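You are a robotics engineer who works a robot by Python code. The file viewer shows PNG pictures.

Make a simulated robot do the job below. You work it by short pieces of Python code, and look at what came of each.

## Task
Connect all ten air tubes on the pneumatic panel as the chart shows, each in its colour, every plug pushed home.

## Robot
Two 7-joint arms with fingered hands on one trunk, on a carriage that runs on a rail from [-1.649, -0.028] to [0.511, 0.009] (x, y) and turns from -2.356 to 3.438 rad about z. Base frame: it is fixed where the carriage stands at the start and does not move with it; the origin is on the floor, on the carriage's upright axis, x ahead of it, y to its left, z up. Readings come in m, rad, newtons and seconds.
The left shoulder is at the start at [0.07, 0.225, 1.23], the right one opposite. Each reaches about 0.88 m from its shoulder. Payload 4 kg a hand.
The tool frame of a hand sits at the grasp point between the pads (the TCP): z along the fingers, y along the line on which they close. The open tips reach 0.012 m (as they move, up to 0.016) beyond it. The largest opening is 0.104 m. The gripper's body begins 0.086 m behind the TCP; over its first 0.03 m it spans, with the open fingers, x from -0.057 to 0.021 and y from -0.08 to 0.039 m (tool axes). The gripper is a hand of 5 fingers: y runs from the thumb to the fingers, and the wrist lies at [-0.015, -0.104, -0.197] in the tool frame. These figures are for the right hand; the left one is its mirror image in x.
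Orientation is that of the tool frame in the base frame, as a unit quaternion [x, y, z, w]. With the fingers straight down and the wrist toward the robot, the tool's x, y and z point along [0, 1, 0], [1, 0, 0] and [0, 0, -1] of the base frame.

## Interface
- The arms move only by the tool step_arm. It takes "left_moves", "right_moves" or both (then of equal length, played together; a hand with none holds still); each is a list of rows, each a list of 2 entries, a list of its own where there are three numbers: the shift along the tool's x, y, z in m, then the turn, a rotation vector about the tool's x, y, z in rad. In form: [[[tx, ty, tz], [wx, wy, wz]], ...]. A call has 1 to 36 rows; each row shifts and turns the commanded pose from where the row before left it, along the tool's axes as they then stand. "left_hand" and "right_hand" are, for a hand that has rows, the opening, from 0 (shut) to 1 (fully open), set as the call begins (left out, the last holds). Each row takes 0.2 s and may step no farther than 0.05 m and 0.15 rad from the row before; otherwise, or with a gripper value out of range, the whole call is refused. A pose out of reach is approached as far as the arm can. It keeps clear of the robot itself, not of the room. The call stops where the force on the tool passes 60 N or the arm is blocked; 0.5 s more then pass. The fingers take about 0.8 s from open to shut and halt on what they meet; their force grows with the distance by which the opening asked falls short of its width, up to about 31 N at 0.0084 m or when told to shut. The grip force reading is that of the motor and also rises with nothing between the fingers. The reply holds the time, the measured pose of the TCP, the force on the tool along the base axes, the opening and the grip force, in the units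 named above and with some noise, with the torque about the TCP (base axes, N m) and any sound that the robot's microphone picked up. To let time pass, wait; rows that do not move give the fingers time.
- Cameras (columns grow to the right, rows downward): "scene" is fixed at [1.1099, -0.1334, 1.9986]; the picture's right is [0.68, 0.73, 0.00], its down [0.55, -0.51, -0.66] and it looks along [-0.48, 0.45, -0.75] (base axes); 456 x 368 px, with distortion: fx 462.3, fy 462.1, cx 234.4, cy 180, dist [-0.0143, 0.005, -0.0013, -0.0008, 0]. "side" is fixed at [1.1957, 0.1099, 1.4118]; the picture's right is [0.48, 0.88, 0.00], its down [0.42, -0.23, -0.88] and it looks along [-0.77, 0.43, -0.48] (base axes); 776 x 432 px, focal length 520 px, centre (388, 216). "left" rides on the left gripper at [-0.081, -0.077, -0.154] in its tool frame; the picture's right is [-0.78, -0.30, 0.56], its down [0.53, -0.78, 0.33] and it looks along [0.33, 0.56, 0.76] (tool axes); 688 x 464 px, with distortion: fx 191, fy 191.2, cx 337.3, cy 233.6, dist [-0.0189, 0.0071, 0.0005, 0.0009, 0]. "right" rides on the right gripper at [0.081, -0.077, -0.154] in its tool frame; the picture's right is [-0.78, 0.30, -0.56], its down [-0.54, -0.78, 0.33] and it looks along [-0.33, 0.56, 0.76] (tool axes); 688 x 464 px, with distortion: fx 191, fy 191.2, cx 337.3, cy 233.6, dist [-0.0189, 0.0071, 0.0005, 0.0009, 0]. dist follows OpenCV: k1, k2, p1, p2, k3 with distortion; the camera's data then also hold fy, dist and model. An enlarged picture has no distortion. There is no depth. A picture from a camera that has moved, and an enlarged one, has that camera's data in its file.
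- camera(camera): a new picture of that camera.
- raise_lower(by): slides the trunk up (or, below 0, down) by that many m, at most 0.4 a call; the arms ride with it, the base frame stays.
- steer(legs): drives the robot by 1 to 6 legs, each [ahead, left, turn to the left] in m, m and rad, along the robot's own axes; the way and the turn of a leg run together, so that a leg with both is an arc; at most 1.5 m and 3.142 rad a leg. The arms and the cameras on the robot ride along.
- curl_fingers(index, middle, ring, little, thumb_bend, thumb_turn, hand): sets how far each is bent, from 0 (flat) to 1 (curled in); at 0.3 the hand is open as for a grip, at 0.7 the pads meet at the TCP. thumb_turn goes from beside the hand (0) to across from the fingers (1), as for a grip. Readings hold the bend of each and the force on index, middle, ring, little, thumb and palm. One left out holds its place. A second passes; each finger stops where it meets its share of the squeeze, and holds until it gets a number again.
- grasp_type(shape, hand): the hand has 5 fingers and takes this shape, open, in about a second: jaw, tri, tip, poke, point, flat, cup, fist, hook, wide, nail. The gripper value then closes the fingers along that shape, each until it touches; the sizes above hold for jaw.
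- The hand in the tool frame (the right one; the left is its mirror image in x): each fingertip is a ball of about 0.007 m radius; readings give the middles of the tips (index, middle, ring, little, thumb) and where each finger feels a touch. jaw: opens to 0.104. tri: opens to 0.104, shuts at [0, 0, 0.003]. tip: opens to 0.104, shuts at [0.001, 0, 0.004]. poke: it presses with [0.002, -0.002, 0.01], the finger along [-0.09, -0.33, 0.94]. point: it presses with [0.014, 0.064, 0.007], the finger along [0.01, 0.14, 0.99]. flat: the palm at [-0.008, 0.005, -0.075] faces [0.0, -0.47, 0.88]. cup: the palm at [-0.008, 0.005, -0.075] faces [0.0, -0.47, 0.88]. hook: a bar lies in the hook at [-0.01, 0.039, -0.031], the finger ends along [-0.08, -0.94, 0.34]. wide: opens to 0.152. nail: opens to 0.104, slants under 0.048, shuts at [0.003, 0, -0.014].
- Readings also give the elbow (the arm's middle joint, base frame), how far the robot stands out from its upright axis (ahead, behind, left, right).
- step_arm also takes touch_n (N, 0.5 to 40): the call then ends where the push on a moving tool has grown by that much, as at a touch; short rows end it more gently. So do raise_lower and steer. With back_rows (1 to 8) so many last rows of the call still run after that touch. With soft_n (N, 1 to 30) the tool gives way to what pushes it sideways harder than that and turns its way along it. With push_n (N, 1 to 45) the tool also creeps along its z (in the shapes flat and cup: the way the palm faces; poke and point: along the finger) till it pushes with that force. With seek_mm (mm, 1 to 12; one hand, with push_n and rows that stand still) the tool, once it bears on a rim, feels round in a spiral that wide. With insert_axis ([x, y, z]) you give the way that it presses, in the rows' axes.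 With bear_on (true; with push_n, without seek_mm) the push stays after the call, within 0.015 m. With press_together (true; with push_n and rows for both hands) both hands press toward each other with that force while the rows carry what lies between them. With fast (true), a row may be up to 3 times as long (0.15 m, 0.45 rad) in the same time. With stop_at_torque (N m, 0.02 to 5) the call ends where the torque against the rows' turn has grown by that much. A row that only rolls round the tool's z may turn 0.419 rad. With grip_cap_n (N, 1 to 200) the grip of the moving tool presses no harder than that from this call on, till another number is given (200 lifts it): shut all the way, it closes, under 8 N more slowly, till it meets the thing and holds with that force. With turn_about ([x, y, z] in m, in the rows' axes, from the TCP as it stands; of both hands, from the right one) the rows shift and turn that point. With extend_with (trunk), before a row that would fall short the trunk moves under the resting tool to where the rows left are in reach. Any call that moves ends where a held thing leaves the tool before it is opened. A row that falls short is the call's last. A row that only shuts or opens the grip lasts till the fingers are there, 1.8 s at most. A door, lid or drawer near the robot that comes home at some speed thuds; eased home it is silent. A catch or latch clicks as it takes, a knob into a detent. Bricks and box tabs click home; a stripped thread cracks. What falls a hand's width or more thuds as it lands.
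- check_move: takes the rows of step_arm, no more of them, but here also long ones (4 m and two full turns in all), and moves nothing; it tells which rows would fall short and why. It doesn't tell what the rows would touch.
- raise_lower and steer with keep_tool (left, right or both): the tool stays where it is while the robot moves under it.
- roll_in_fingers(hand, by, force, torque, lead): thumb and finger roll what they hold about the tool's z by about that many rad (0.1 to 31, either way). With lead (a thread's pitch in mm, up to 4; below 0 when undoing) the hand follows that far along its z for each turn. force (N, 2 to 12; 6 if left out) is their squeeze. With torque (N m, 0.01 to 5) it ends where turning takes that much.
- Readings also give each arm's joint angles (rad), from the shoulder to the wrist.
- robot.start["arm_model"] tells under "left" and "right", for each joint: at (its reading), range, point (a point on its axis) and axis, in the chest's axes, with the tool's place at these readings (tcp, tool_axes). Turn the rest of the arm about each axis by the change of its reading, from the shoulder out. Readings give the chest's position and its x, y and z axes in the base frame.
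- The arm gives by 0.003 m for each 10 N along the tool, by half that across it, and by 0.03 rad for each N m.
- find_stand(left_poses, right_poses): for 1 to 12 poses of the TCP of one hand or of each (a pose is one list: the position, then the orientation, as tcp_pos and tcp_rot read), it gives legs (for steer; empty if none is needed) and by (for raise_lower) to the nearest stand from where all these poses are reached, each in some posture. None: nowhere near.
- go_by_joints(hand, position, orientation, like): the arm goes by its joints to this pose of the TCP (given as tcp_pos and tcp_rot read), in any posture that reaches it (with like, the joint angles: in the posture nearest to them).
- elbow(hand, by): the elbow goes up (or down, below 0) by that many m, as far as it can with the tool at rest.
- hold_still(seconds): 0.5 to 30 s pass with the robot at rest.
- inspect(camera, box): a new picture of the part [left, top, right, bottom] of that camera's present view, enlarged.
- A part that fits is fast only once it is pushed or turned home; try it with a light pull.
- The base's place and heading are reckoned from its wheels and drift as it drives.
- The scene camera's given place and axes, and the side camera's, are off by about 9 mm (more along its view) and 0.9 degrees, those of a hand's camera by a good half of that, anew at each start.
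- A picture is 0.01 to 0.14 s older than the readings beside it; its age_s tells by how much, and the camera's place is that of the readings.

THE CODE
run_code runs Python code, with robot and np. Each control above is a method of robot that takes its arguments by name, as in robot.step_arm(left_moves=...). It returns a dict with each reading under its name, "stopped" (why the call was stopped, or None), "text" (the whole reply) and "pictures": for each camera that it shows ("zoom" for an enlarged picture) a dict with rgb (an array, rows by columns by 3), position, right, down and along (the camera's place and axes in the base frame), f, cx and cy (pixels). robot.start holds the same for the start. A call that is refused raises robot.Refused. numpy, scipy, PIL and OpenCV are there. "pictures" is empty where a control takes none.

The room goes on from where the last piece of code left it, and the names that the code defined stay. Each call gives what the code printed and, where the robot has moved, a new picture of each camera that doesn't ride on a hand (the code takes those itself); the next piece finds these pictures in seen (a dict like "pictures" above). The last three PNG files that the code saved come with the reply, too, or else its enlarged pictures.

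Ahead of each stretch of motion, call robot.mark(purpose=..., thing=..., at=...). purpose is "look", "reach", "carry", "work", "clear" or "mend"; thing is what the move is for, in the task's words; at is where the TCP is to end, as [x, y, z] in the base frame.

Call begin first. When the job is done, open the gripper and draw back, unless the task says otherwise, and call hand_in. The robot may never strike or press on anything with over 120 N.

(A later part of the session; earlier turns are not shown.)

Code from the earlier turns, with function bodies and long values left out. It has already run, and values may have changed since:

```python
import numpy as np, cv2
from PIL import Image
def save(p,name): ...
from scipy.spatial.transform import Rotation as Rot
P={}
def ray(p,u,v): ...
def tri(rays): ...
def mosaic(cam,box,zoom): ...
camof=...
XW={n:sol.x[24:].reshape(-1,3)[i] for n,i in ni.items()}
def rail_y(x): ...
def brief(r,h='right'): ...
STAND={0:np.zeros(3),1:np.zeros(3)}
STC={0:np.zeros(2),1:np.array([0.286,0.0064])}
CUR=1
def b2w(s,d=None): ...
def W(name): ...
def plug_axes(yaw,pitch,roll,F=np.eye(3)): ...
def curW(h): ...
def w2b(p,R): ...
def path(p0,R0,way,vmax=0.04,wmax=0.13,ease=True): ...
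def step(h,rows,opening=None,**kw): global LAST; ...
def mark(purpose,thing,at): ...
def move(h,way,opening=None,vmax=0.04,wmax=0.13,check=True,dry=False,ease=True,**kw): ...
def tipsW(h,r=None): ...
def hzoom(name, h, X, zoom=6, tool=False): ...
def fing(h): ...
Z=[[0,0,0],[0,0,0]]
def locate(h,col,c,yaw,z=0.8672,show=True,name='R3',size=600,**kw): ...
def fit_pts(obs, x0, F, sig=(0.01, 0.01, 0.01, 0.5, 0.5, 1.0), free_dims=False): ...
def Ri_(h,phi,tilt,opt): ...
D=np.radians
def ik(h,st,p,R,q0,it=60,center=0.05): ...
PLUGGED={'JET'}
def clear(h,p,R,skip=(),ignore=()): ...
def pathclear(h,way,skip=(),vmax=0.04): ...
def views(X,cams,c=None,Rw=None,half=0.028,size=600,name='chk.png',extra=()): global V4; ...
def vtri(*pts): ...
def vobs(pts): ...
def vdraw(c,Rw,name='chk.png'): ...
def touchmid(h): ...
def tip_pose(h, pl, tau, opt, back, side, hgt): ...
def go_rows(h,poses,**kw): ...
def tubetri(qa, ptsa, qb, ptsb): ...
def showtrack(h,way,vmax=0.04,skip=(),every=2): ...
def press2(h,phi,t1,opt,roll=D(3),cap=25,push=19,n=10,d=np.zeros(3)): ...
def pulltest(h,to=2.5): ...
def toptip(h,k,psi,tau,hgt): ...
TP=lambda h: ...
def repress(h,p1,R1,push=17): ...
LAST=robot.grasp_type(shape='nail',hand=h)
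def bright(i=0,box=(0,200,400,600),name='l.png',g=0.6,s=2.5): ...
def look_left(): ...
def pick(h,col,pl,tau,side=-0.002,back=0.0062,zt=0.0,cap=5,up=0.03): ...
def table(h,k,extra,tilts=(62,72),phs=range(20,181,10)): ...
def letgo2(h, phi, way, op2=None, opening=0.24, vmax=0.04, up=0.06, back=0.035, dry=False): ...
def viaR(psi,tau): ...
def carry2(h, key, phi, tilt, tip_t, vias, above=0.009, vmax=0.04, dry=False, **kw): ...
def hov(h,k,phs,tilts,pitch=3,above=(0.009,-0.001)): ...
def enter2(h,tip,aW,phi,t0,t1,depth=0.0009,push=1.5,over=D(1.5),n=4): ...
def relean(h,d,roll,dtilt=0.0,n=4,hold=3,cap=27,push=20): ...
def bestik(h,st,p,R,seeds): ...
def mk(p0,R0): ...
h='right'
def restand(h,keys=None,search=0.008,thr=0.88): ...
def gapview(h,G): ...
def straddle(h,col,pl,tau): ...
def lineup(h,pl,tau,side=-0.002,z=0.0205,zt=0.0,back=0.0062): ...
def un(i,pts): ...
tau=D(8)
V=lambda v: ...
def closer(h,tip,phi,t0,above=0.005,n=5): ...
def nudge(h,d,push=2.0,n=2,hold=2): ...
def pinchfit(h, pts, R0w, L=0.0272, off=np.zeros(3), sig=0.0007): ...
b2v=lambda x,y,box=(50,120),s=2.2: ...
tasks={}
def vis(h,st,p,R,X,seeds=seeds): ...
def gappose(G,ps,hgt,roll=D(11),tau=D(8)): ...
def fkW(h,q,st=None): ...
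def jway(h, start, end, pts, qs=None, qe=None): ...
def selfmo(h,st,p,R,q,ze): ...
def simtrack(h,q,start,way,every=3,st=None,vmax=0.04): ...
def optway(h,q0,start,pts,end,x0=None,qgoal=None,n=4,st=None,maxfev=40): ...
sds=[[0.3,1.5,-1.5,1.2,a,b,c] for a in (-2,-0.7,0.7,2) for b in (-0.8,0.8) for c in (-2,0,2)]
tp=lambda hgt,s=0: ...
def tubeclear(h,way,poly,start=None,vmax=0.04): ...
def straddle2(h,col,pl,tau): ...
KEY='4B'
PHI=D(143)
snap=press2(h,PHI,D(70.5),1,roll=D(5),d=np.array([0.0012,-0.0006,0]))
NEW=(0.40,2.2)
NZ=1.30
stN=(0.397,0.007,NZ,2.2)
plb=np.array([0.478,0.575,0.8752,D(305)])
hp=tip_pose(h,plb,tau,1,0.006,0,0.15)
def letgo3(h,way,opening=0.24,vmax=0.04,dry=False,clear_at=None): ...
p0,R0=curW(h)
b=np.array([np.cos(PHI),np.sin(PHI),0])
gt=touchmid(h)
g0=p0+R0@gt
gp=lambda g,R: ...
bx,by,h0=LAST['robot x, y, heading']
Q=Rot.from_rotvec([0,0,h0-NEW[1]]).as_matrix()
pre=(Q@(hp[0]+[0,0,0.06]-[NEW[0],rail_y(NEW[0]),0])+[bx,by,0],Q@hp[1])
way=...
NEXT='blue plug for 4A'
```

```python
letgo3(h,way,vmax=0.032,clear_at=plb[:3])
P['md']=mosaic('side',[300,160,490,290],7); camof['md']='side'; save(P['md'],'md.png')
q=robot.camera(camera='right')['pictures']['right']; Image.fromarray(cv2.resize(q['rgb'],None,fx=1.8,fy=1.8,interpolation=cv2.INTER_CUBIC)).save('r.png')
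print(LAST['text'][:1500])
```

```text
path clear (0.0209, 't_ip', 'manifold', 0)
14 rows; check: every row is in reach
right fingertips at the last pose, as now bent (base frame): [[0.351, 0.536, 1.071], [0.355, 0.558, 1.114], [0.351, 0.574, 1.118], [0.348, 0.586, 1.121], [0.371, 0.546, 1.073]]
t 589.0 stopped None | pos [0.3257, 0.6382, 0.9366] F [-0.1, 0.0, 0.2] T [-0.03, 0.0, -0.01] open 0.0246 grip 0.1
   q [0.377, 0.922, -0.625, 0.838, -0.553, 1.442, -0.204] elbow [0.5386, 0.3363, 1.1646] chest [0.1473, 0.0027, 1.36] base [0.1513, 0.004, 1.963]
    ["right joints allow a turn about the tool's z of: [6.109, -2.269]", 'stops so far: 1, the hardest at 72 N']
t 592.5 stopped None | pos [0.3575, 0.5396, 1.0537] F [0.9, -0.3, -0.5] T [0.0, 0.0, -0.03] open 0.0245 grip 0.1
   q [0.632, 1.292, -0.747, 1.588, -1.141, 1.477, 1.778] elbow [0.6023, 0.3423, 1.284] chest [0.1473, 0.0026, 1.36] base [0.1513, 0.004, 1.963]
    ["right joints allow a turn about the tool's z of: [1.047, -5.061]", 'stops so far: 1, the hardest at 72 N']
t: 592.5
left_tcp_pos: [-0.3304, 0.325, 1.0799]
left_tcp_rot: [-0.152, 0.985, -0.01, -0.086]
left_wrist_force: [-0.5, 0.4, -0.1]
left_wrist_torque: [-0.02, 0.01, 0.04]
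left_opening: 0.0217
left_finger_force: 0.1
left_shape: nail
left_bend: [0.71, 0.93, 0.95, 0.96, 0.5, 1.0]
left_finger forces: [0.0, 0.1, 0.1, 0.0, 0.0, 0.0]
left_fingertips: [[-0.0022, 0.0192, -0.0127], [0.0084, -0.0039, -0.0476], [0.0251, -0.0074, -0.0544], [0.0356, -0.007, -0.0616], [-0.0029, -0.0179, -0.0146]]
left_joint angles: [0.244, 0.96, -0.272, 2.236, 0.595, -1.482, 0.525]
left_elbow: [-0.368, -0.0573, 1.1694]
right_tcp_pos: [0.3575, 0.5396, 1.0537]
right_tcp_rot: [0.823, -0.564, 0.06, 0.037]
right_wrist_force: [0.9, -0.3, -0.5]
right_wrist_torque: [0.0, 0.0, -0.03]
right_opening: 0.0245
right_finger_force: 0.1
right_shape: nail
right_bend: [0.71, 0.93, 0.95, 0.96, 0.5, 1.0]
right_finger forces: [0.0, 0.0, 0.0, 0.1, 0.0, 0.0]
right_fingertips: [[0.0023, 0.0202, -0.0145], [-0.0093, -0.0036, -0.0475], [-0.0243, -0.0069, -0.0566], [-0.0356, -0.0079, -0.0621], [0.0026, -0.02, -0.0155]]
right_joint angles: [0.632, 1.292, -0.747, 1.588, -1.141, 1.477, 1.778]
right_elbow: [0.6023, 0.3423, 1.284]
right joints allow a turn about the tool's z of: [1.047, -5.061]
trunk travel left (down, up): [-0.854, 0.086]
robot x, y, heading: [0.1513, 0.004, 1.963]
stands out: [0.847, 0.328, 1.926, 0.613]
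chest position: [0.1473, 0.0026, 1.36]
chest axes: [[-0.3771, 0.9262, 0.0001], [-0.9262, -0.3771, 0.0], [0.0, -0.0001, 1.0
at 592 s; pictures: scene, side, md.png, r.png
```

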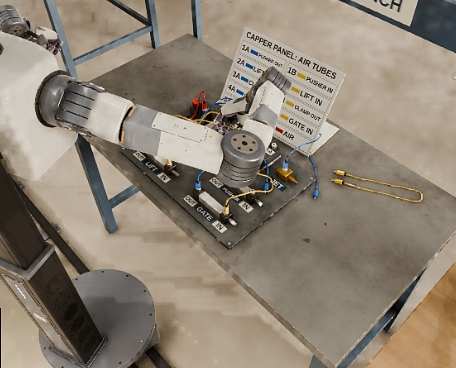

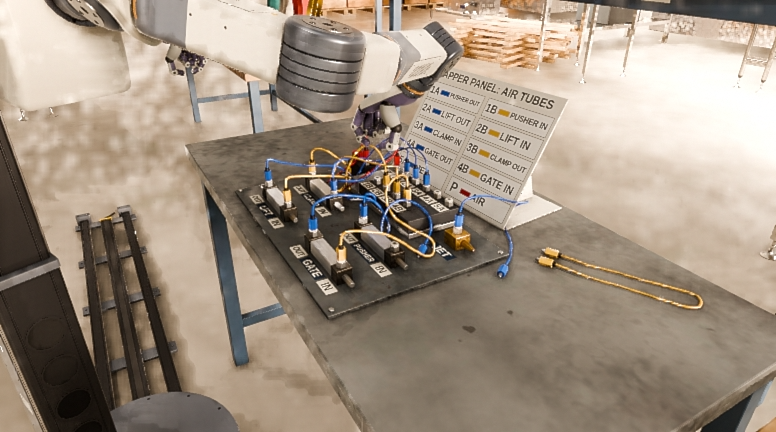

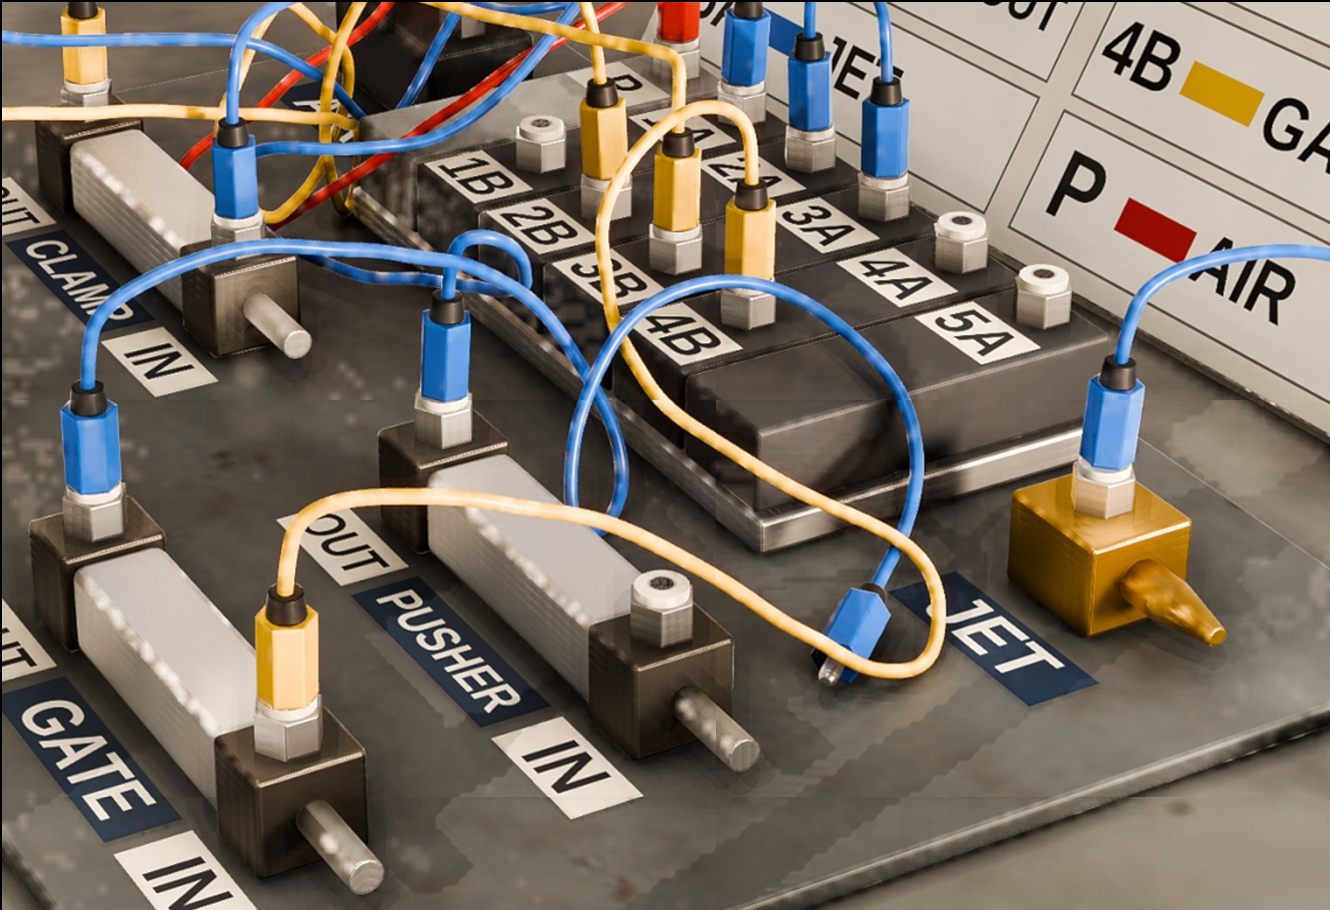

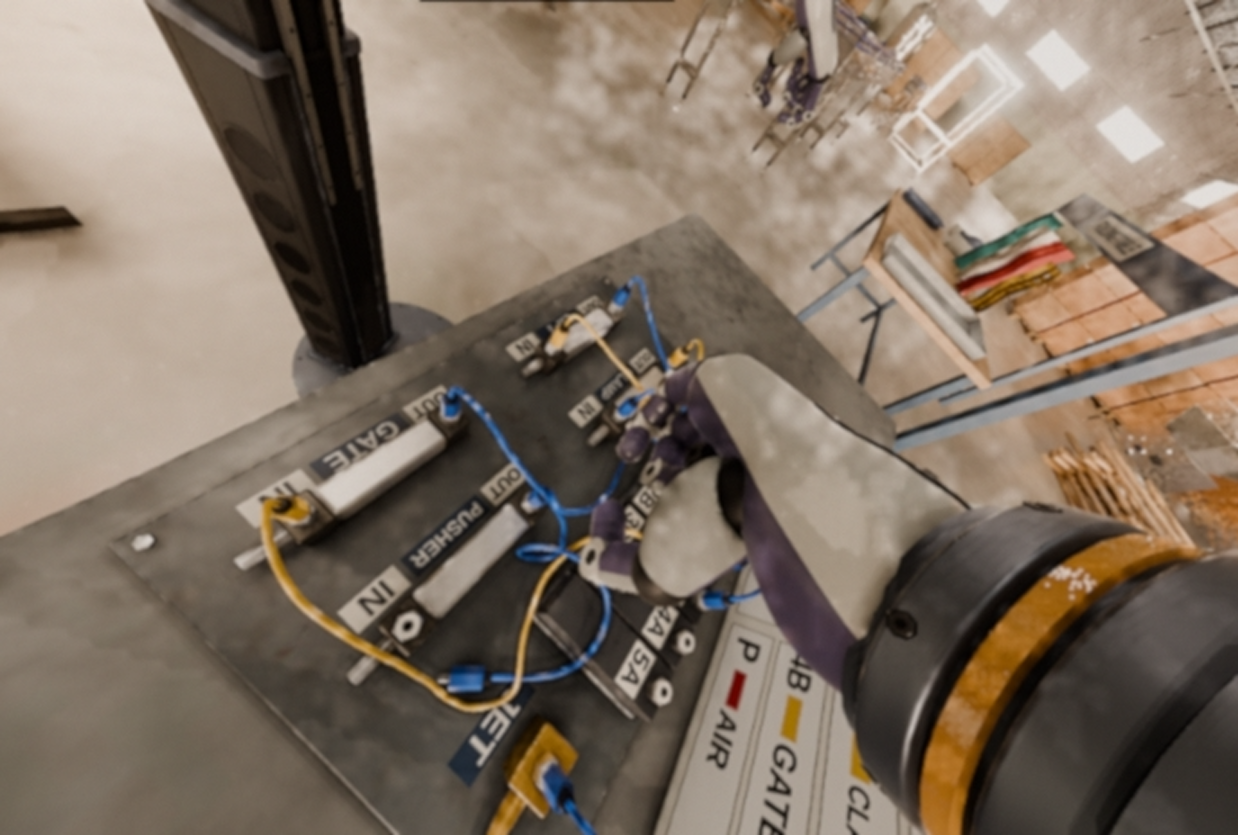

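```python
hzoom('h2',h,np.array([0.45,0.57,0.89]),zoom=2.6); qh=W('h2'); qs=W('md')
Image.fromarray(cv2.resize(qh['rgb'],None,fx=1.8,fy=1.8,interpolation=cv2.INTER_CUBIC)).save('r.png')
pl=locate(h,'blue',plb[:3],plb[3],z=0.8752,show=True)
```

```text
plug [ 0.4675  0.5863  0.8752  5.3574  0.0017 -0.0172] yaw 307.0 err 0.00016
at 592 s; pictures: r.png, chk.png
```

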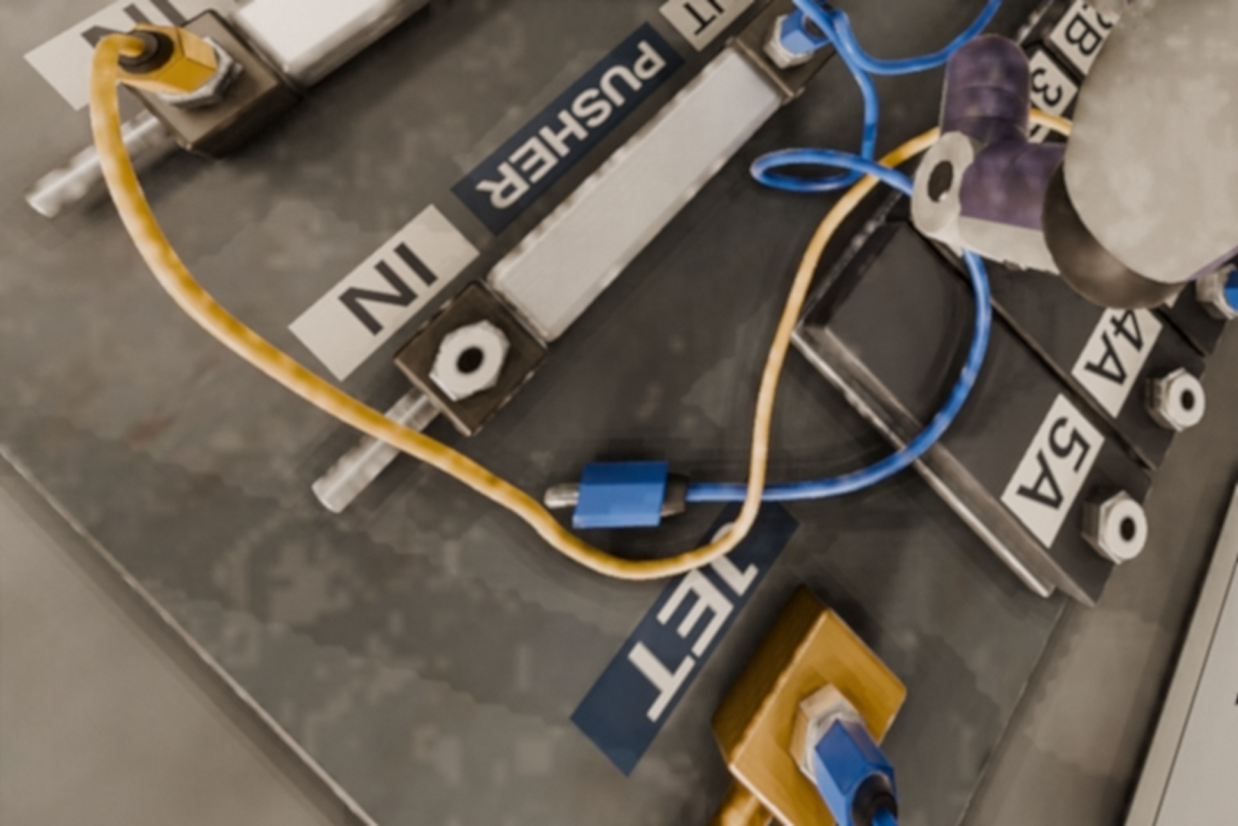

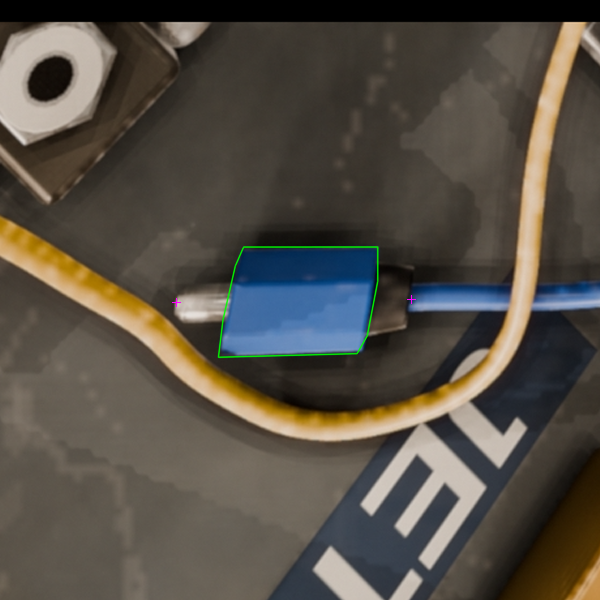

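```python
s=1.8; H=lambda pts:[(u/s,v/s) for u,v in pts]
tipB,e1=tri([ray(qh,546/s,496/s),ray(qs,825,683)]); bootB,e2=tri([ray(qh,686/s,492/s),ray(qs,879,586)]); print(tipB.round(4),bootB.round(4),np.round(e1,4),np.round(e2,4),np.linalg.norm(tipB-bootB))
ysA=[(655,400),(720,447),(800,493),(870,525),(920,560),(938,610),(928,655),(890,672),(850,660),(790,625),(700,568),(600,520),(480,498),(380,495)]
Y1=tubetri(qh,H([(850,200),(810,260),(780,350),(762,430),(752,500),(725,543)]),qs,ysA[:7]); Y2=tubetri(qh,H([(680,565),(630,571),(570,545),(520,505),(440,458),(340,405),(230,335),(150,245)]),qs,ysA[5:])
Bl=tubetri(qh,H([(720,492),(790,492),(860,480),(920,445),(965,385),(984,310),(972,255)]),qs,[(879,586),(900,540),(916,480),(910,410),(875,350),(810,303),(740,282),(680,292),(620,335)])
a=(tipB-bootB)*[1,1,0]; a/=np.linalg.norm(a); c=(tipB+bootB)/2; th=np.cross([0,0,1],a); print('psi',np.degrees(np.arctan2(a[1],a[0])),'centre',c.round(4))
for nm,T in (('yellow',np.r_[Y1,Y2]),('blue',Bl)):
    print(nm)
    for x in T: print('  ',x[:3].round(3),'along',round((x[:3]-c)@a*1000),'thumb side',round((x[:3]-c)@th*1000),'above panel',round((x[2]-0.868)*1000),'err',round(x[3]*1000,1))
```

```text
[0.4803 0.5695 0.8742] [0.4559 0.6007 0.8831] [0.0005 0.0005] [0.0009 0.0009] 0.04066332500637292
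psi -51.905347169636485 centre [0.4681 0.5851 0.8786]
yellow
   [0.369 0.576 0.908] along -54 thumb side -84 above panel 40 err 1.4
   [0.39  0.577 0.91 ] along -42 thumb side -66 above panel 42 err 0.1
   [0.413 0.59  0.901] along -38 thumb side -40 above panel 33 err 0.2
   [0.431 0.604 0.894] along -38 thumb side -18 above panel 26 err 0.0
   [0.444 0.628 0.849] along -49 thumb side 8 above panel -19 err 0.0
   [0.457 0.622 0.87 ] along -36 thumb side 14 above panel 2 err 0.8
   [0.469 0.613 0.878] along -22 thumb side 18 above panel 10 err 0.0
   [0.478 0.604 0.872] along -9 thumb side 20 above panel 4 err 0.0
   [0.484 0.584 0.876] along 10 thumb side 12 above panel 8 err 0.0
   [0.484 0.563 0.892] along 27 thumb side -1 above panel 24 err 0.1
   [0.487 0.536 0.916] along 50 thumb side -15 above panel 48 err 0.0
   [0.49  0.51  0.939] along 73 thumb side -29 above panel 71 err 0.0
   [0.493 0.483 0.957] along 95 thumb side -43 above panel 89 err 0.2
   [0.49  0.459 0.967] along 113 thumb side -60 above panel 99 err 0.3
blue
   [0.449 0.584 0.971] along -10 thumb side -16 above panel 103 err 0.1
   [0.439 0.603 0.954] along -32 thumb side -12 above panel 86 err 0.1
   [0.422 0.634 0.907] along -67 thumb side -6 above panel 39 err 0.0
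   [0.403 0.644 0.906] along -86 thumb side -15 above panel 38 err 0.0
   [0.368 0.671 0.846] along -129 thumb side -26 above panel -22 err 0.0
   [0.366 0.628 0.928] along -97 thumb side -54 above panel 60 err 0.0
   [0.359 0.612 0.934] along -89 thumb side -70 above panel 66 err 0.1
at 592 s; pictures: none, as the robot has not moved
```

```python
PB=dict(tip=tipB,boot=bootB)
def drive2(x,hd,**kw):
    global LAST,CUR
    bx,by,h0=LAST['robot x, y, heading']; dx,dy=x-bx,rail_y(x)-rail_y(bx); hm=(h0+hd)/2
    leg=[dx*np.cos(hm)+dy*np.sin(hm),-dx*np.sin(hm)+dy*np.cos(hm),hd-h0]
    Rw,t=b2w(CUR)
    LAST=robot.steer(legs=[[float(v) for v in leg]],**kw); brief(LAST); brief(LAST,'left')
    n=max(STAND)+1; c=np.array(LAST['robot x, y, heading'][:2]); STC[n]=c
    STAND[n]=np.r_[(Rw@np.r_[c,0]+t)[:2]-c,STAND[CUR][2]]; CUR=n
mark('reach',NEXT,c); drive2(*NEW); print(LAST['stopped'],LAST['robot x, y, heading'],curW(h)[0])
```

```text
t 594.1 stopped None | pos [0.4758, 0.5784, 1.0546] F [-0.3, -0.5, -0.8] T [-0.01, 0.02, -0.01] open 0.0245 grip 0.0
   q [0.632, 1.292, -0.747, 1.588, -1.141, 1.475, 1.777] elbow [0.7557, 0.4478, 1.2803] chest [0.3983, 0.0069, 1.3591] base [0.3968, 0.0072, 2.193]
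    ['stops so far: 1, the hardest at 72 N']
t 594.1 stopped None | pos [-0.1424, 0.2059, 1.0829] F [-0.1, -1.1, 1.3] T [0.0, 0.04, 0.01] open 0.0217 grip 0.1
   q [0.244, 0.96, -0.272, 2.238, 0.593, -1.482, 0.525] elbow [-0.0913, -0.176, 1.1691] chest [0.3983, 0.0069, 1.3591] base [0.3968, 0.0072, 2.193]
    ['stops so far: 1, the hardest at 72 N']
None [0.3968, 0.0072, 2.193] [0.4735 0.5801 1.0546]
at 594 s; pictures: scene, side
```

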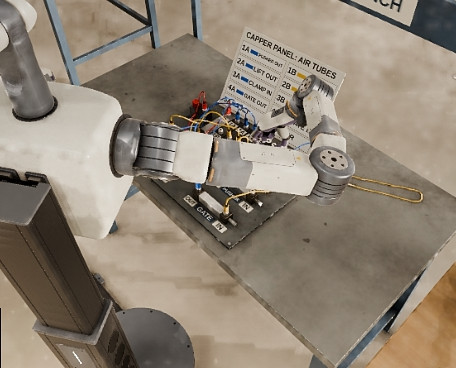

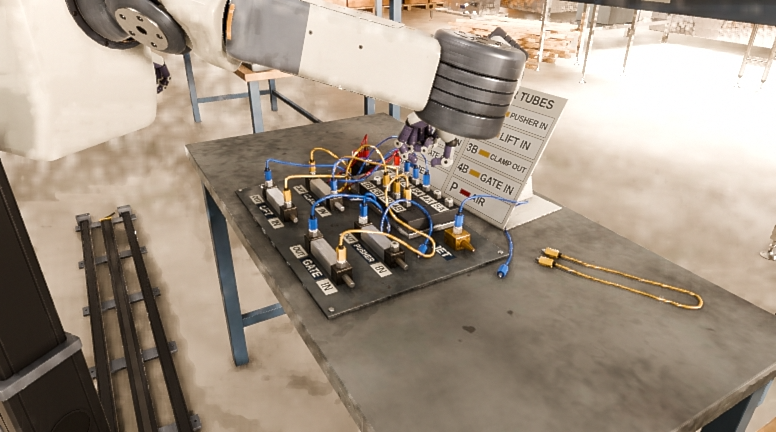

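```python
restand(h)
LAST=robot.raise_lower(by=-0.06); brief(LAST,h)
restand(h)
q=robot.camera(camera='right')['pictures']['right']; Image.fromarray(cv2.resize(q['rgb'],None,fx=1.8,fy=1.8,interpolation=cv2.INTER_CUBIC)).save('r.png')
```

```text
PUSHER_IN 0.98 [-1.4  2.2]; 4A 0.55 [-7.2 -3.9]; 5A 0.48 [-1.1  3.4]; 1B 0.66 [4.1 3.2]; 
stand [-1.1  1.5  2. ] -> [-0.7 -0.4  0. ] +- [3.2 0.9 6.3] rms 0.24
t 595.5 stopped None | pos [0.4701, 0.5794, 0.9954] F [0.1, -0.3, -0.2] T [-0.02, 0.02, 0.04] open 0.0245 grip 0.1
   q [0.634, 1.292, -0.747, 1.59, -1.141, 1.475, 1.778] elbow [0.7536, 0.4474, 1.22] chest [0.3937, 0.0072, 1.2998] base [0.3969, 0.0069, 2.195]
    ['stops so far: 1, the hardest at 72 N']
PUSHER_IN 0.98 [0.5 0.2]; 4A 0.25 [-3.1  3.2]; 5A 0.99 [1.  0.4]; 1B 0.4 [-1.5  8.3]; 
stand [-0.7 -0.4  0. ] -> [ 0.3 -0.8  2.6] +- [2.1 0.4 3.6] rms 0.22
at 595 s; pictures: scene, side, r.png
```

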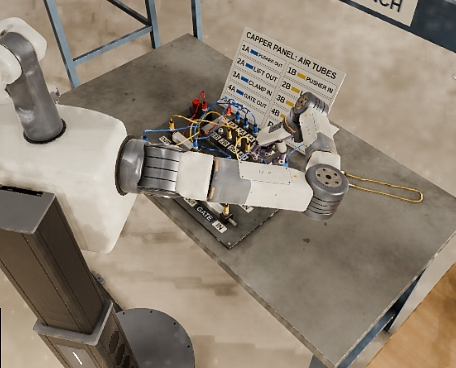

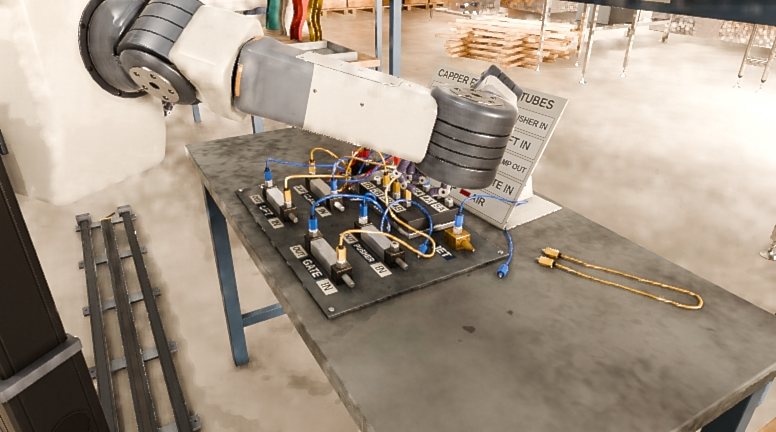

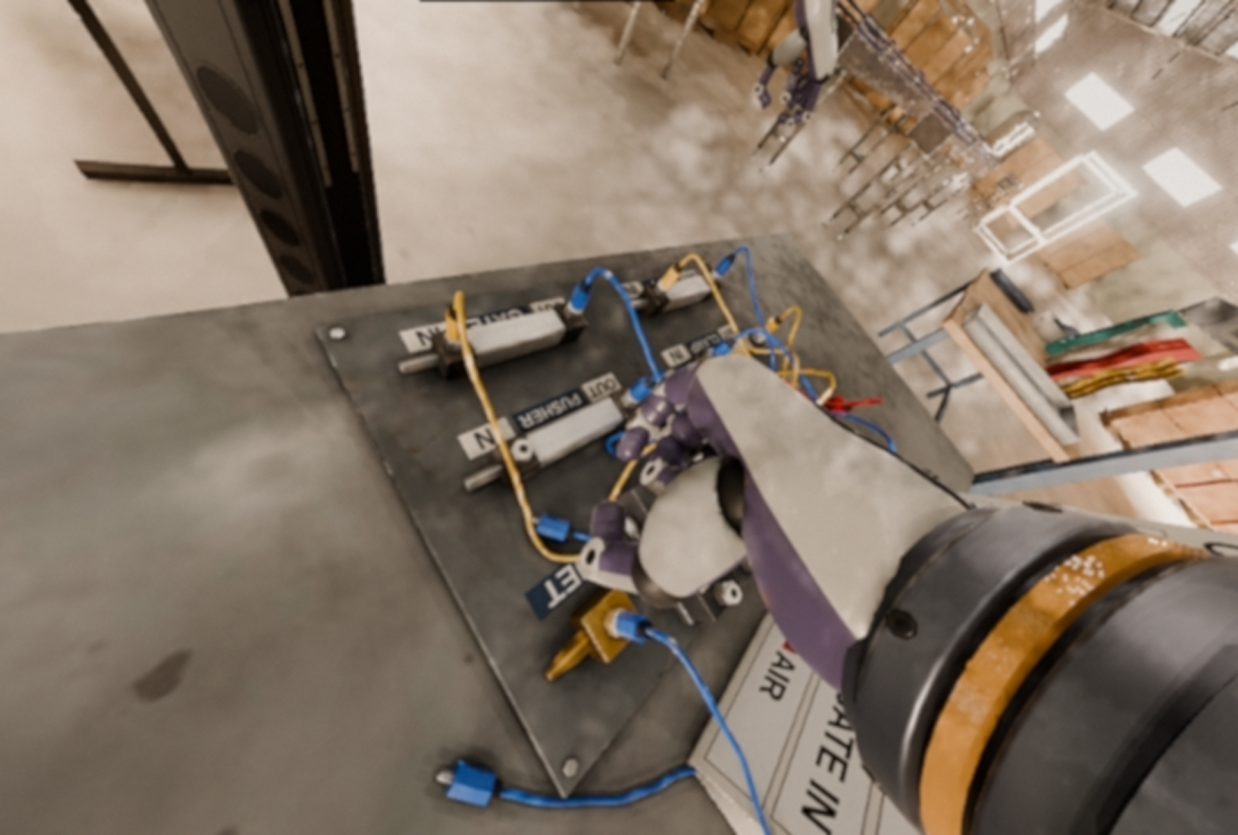

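```python
cB=(PB['tip']+PB['boot'])/2; aB=(PB['tip']-PB['boot']); aB/=np.linalg.norm(aB); psB=np.arctan2(aB[1],aB[0]); print(cB,aB)
pl=np.r_[cB,psB,0,0]; tauB=D(5)
fin=tip_pose(h,pl,tauB,1,0.006,0.003,0.0198); print(clear(h,*fin,ignore=('panel',)),clear(h,*fin))
way=[tip_pose(h,pl,tauB,1,0.006,0.002,0.042)]
print(pathclear(h,way)); mark('reach',NEXT,fin[0]); move(h,way,vmax=0.03); fing(h)
views(cB+[0,0,0.008],[h,'side'],half=0.04,size=700,extra=[PB['tip'],PB['boot']])
```

```text
[0.4681 0.5851 0.8786] [ 0.6021 -0.7681 -0.2179]
(0.0023, 'l_pip', 'manifold') (0.0023, 'l_pip', 'manifold')
(0.0124, 'r_pip', 'manifold', 4)
t 597.5 stopped None | pos [0.4652, 0.5891, 0.8867] F [1.0, 0.0, 0.2] T [0.0, 0.02, -0.03] open 0.0245 grip 0.1
   q [0.541, 1.141, -0.812, 1.395, -1.232, 1.361, 1.543] elbow [0.7293, 0.4471, 1.1749] chest [0.3941, 0.0072, 1.2998] base [0.3969, 0.0069, 2.195]
    ["right joints allow a turn about the tool's z of: [1.047, -4.887]", 'stops so far: 1, the hardest at 72 N']
   tips [0.0023, 0.0202, -0.0145] [0.0026, -0.02, -0.0155] ff [0.0, 0.0, 0.1, 0.0, 0.1, 0.0] tipsW [[0.4486, 0.5753, 0.9014], [0.4805, 0.5999, 0.9023]]
at 598 s; pictures: scene, side, chk.png
```

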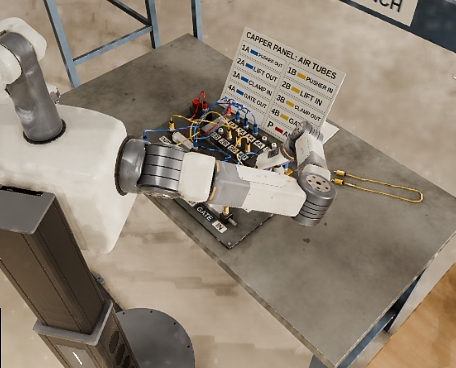

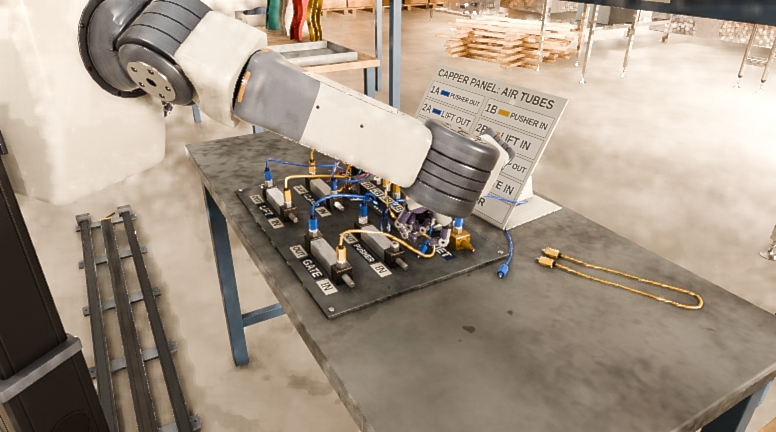

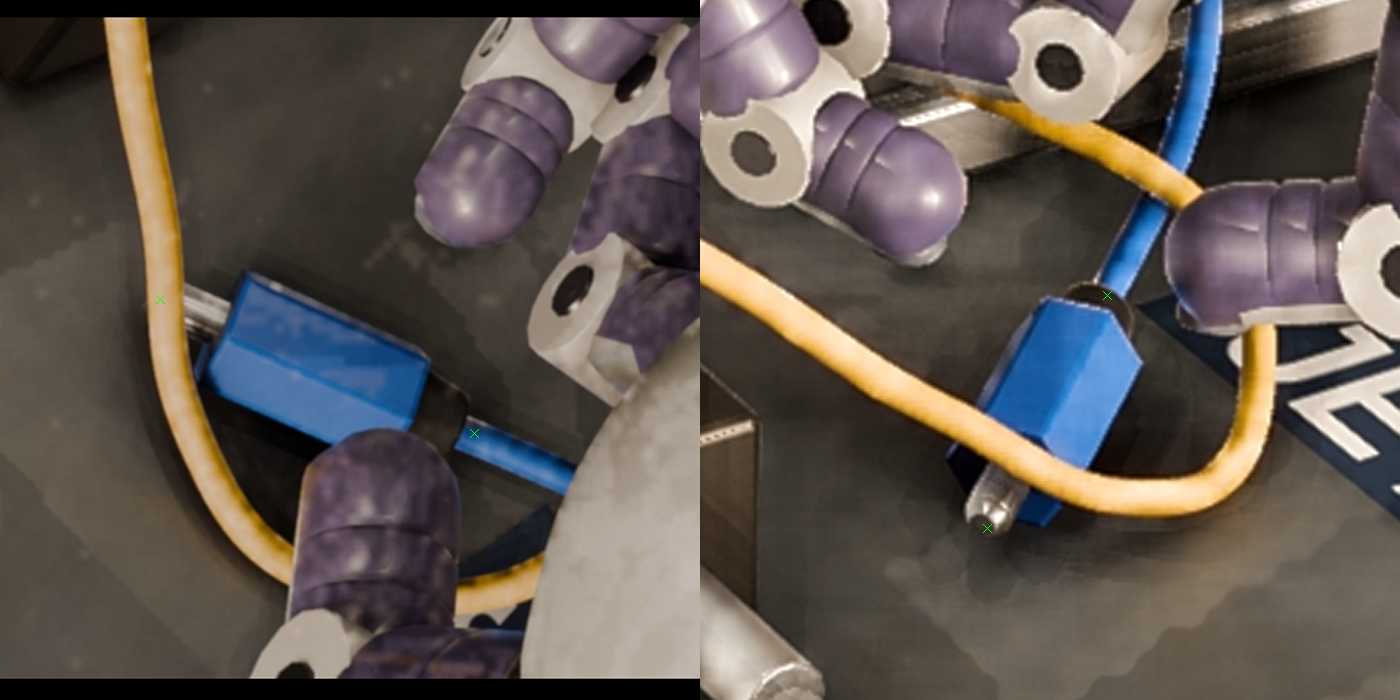

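```python
F0=np.stack([aB,np.cross([0,0,1],aB)/np.linalg.norm(np.cross([0,0,1],aB)),np.cross(aB,np.cross([0,0,1],aB))/np.linalg.norm(np.cross([0,0,1],aB))],1)
pts=[('front',246,270),('front',222,336),('front',206,385),('rear',430,357),('rear',410,420),('boot',464,432),('tip',985,527),('front',948,457),('front',1046,447),('front',1063,505),('front',1046,527),('rear',1042,298),('rear',1108,308),('rear',1142,365)]
x,rr=fit_pts(vobs(pts),np.r_[cB,0,0,0],F0); RB=plug_axes(*x[3:6],F0); cB=x[:3]; aB=RB[:,0]; print(rr,cB.round(4),aB.round(3),np.degrees(np.arctan2(aB[1],aB[0])),'corner',RB[:,1].round(2)); vdraw(cB,RB)
un=lambda i,pts:[tuple((np.array([u%V4['size'],v])-V4['Ms'][i][:,2])/V4['Ms'][i][0,0]) for u,v in pts]
T=tubetri(V4['qs'][0],un(0,[(140,150),(165,300),(190,430),(230,510),(280,568),(470,598),(525,578)]),V4['qs'][1],un(1,[(700,260),(800,330),(900,390),(1000,445),(1080,485),(1160,500),(1220,480),(1255,420),(1262,335)]))
a=aB*[1,1,0]; a/=np.linalg.norm(a); th=np.cross([0,0,1],a)
for x_ in T: print('  ',x_[:3].round(3),'along',round((x_[:3]-cB)@a*1000),'thumb side',round((x_[:3]-cB)@th*1000),'above panel',round((x_[2]-0.868)*1000),'err',round(x_[3]*1000,1))
for i in (0,4): d=tipsW(h)[i]-cB; print('tip',round(d@a*1000,1),round(d@th*1000,1),round(d[2]*1000,1))
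print('index tip seen',vtri((478,178),(905,195))-tipsW(h)[0],'thumb',vtri((380,505),(1235,255))-tipsW(h)[4])
```

```text
[[0.1, 0.4], [0.1, 0.0], [-1.3, -0.0], [0.4, -0.2], [0.5, -0.1], [-0.2, -0.5], [-0.1, 0.3], [-0.6, 0.6], [-0.1, -0.8], [1.7, -1.1], [-0.3, 0.7], [0.4, -0.3], [0.5, 0.3], [0.3, 0.0]] [0.4686 0.5843 0.8787] [ 0.624 -0.765 -0.16 ] -50.824289689478796 corner [ 0.77  0.64 -0.04]
   [0.487 0.556 0.898] along 33 thumb side -4 above panel 30 err 0.1
   [0.486 0.571 0.886] along 21 thumb side 5 above panel 18 err 0.1
   [0.486 0.584 0.877] along 11 thumb side 13 above panel 9 err 0.0
   [0.484 0.595 0.874] along 2 thumb side 19 above panel 6 err 0.0
   [0.486 0.602 0.882] along -3 thumb side 24 above panel 14 err 0.2
   [0.442 0.624 0.841] along -48 thumb side 4 above panel -27 err 0.0
   [0.423 0.629 0.829] along -64 thumb side -7 above panel -39 err 0.1
tip -5.7 -21.2 22.7
tip -4.6 19.0 23.7
tri [0.452  0.5749 0.9018] [0.2 0.2]
tri [0.4833 0.5996 0.903 ] [0.1 0.1]
index tip seen [ 0.0033 -0.0004  0.0004] thumb [ 0.0028 -0.0003  0.0007]
at 598 s; pictures: chk.png
```

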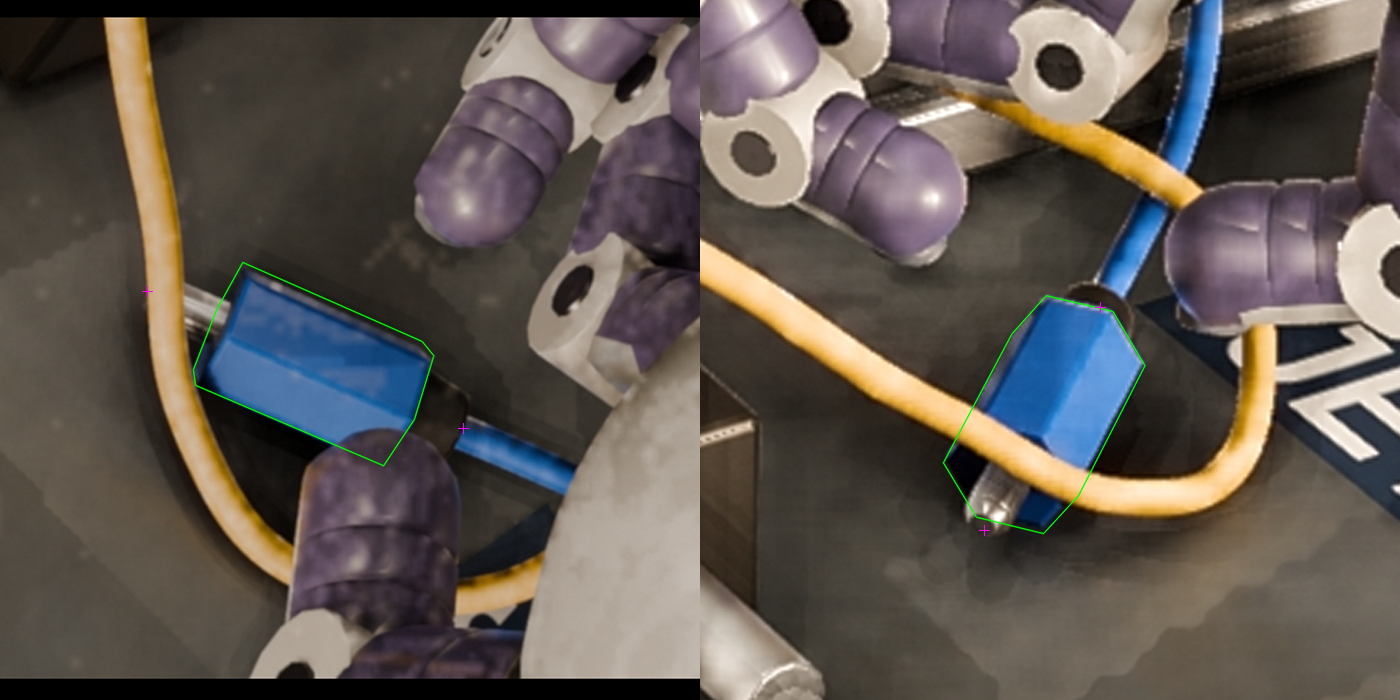

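```python
p0,R0=curW(h); d=-0.0025*a-0.0035*th+[0,0,-0.0220]
go_rows(h,[(p0+d*[1,1,s],R0) for s in (0.2,0.45,0.7,0.88,1.0)],touch_n=4); fing(h)
views(cB+[0,0,0.004],[h,'side'],half=0.04,size=700)
```

```text
t 599.0 stopped None | pos [0.4602, 0.5898, 0.8653] F [0.3, -0.1, -1.0] T [-0.01, 0.01, -0.02] open 0.0245 grip 0.1
   q [0.536, 1.098, -0.827, 1.346, -1.255, 1.344, 1.517] elbow [0.7203, 0.4463, 1.1633] chest [0.3941, 0.0072, 1.2998] base [0.3969, 0.0069, 2.195]
    ["right joints allow a turn about the tool's z of: [1.047, -4.887]", 'stops so far: 1, the hardest at 72 N']
   tips [0.0023, 0.0202, -0.0145] [0.0026, -0.02, -0.0155] ff [0.0, 0.1, 0.0, 0.1, 0.0, 0.0] tipsW [[0.4436, 0.576, 0.88], [0.4755, 0.6006, 0.8809]]
at 599 s; pictures: scene, side, chk.png
```

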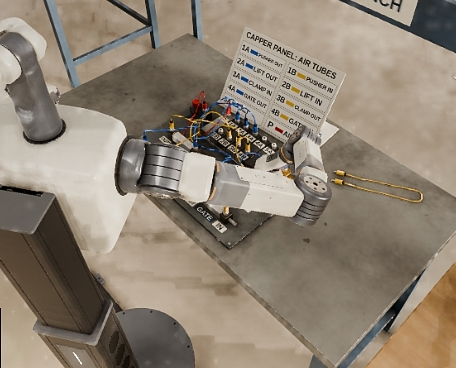

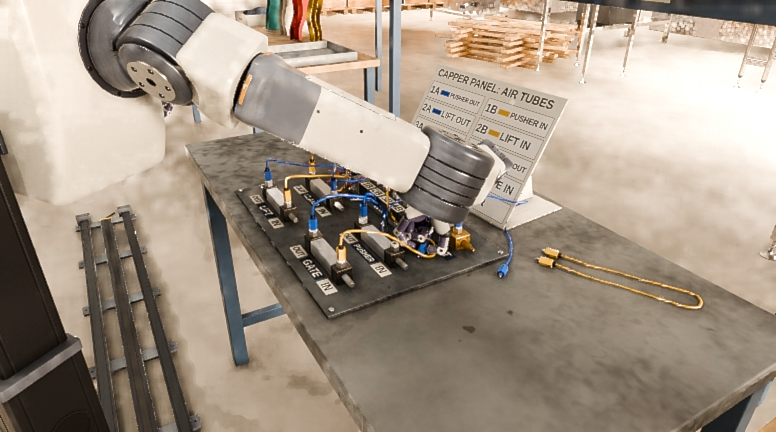

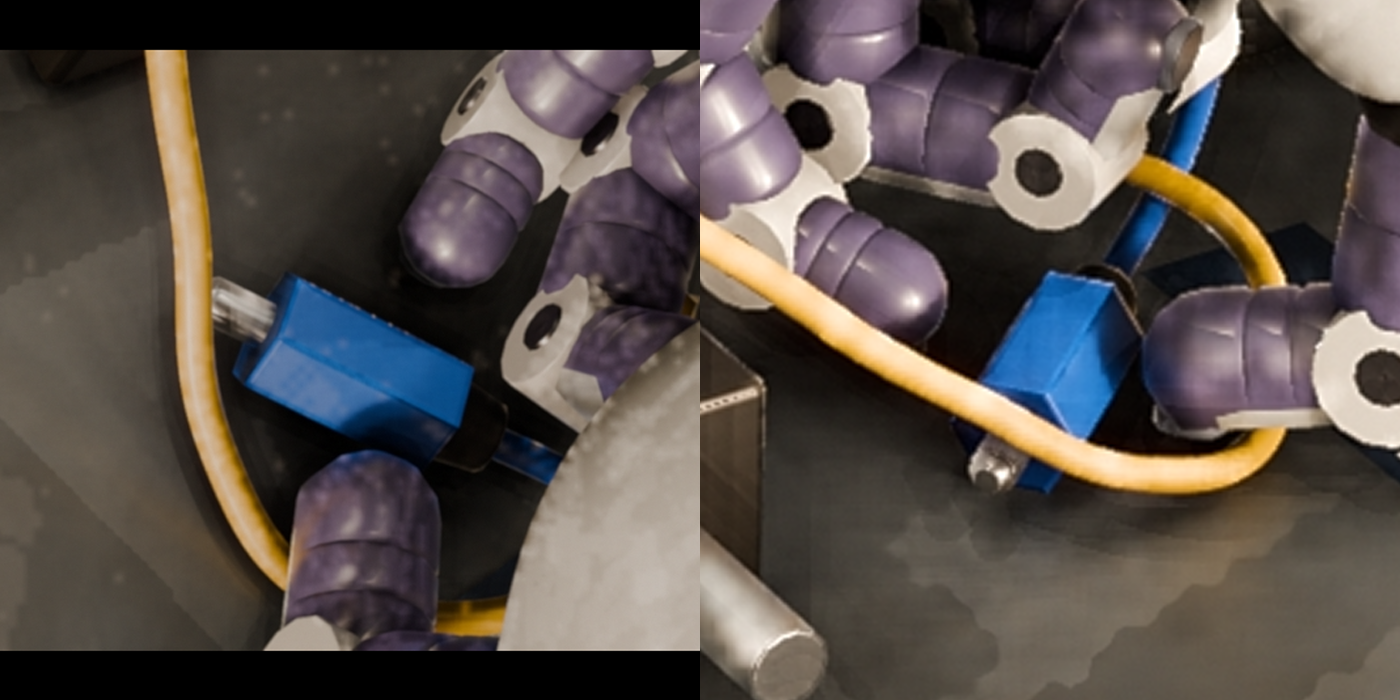

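```python
pts=[('front',289,274),('front',271,335),('front',246,385),('front',233,368),('rear',473,368),('rear',459,428),('boot',500,445),('tip',988,474),('front',950,422),('front',1046,395),('front',1048,492),('rear',1050,272),('rear',1112,283),('rear',1143,335)]
x,rr=fit_pts(vobs(pts),np.r_[cB,0,0,0],F0); RB=plug_axes(*x[3:6],F0); c2=x[:3]; a2=RB[:,0]; print(rr,c2.round(4),a2.round(3)); vdraw(c2,RB)
ti=vtri((460,228),(893,292)); tt_=vtri((367,520),(1205,355))
for t_ in (ti,tt_,tipsW(h)[0],tipsW(h)[4]): d=t_-c2; print('tip',round(d@a2*1000,1),round(d@th*1000,1),'up',round(d@np.cross(a2,th)*1000,1))
```

```text
[[-0.1, -0.7], [1.1, 0.1], [-0.1, 0.1], [-0.0, 0.6], [0.4, -0.1], [0.1, -0.0], [-0.7, -0.4], [-0.2, 0.6], [-0.4, 0.1], [0.0, -0.5], [0.0, 0.1], [-0.0, -0.3], [0.5, -0.2], [0.8, 0.4]] [0.4652 0.5866 0.876 ] [ 0.62  -0.783 -0.048]
tri [0.4445 0.5776 0.8799] [0.5 0.5]
tri [0.4753 0.6015 0.8804] [0.3 0.3]
tip -5.9 -21.7 up 3.6
tip -5.6 17.2 up 4.1
tip -5.3 -23.4 up 3.7
tip -4.9 16.8 up 4.7
at 599 s; pictures: chk.png
```

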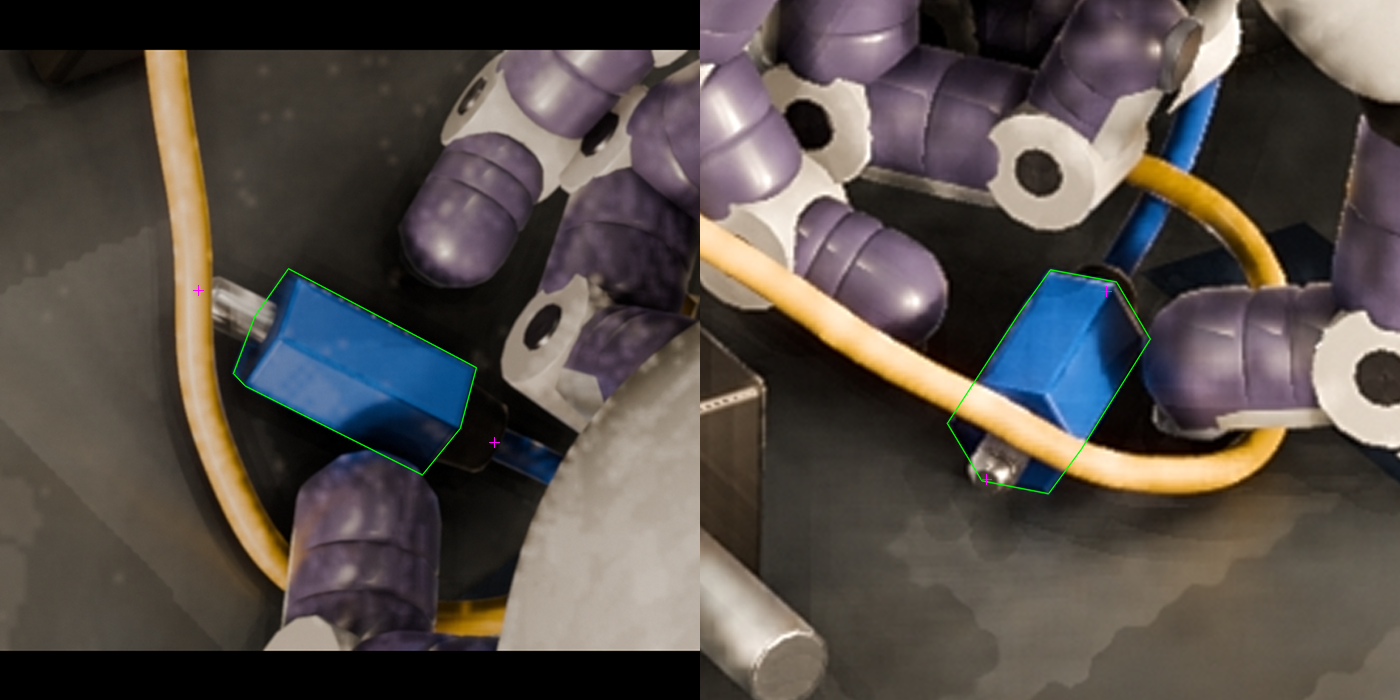

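```python
p0,R0=curW(h); g_t=np.array([0.0025,0,-0.015]); g0=p0+R0@g_t; yv=R0[:,1]; poses=[]
for s_,dz in ((0.5,0.001),(1,0.0025),(1,0.004),(1,0.0055),(1,0.007)):
    Rn=Rot.from_rotvec(yv*s_*D(5)*np.sign(np.cross(yv,R0[:,0])[2])).as_matrix()@R0; poses.append((g0+th*0.0008*s_-[0,0,dz]-Rn@g_t,Rn))
print(poses[-1][1][:,0].round(3),R0[:,0].round(3),clear(h,*poses[3],ignore=('panel',)))
go_rows(h,poses,touch_n=3.5); fing(h)
views(c2+[0,0,0.004],[h,'side'],half=0.04,size=700)
```

```text
[ 0.606 -0.775  0.178] [ 0.613 -0.785  0.092] (-0.0011, 'l_pip', 'manifold')
t 600.6 stopped stopped in row 5 (right hand): the force on the tool changed by as much as was asked; the commanded pose now lies on the row's line, as far along as the tool got | pos [0.463, 0.5892, 0.8622] F [0.8, 1.2, 1.9] T [0.04, -0.04, 0.04] open 0.0245 grip 0.0
   q [0.586, 1.049, -0.855, 1.269, -1.272, 1.429, 1.548] elbow [0.7043, 0.4556, 1.1549] chest [0.3941, 0.007, 1.2997] base [0.3969, 0.0069, 2.195]
    ["right joints allow a turn about the tool's z of: [1.047, -4.887]", 'stops so far: 1, the hardest at 72 N', "stopped in row 5 (right hand): the force on the tool changed by as much as was asked; the commanded pose now lies on the row's line, as far along as the tool got"]
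   tips [0.0023, 0.0202, -0.0145] [0.0026, -0.02, -0.0155] ff [0.0, 0.0, 0.0, 0.0, 0.1, 0.0] tipsW [[0.4457, 0.5763, 0.8769], [0.4774, 0.601, 0.8779]]
at 601 s; pictures: scene, side, chk.png
```

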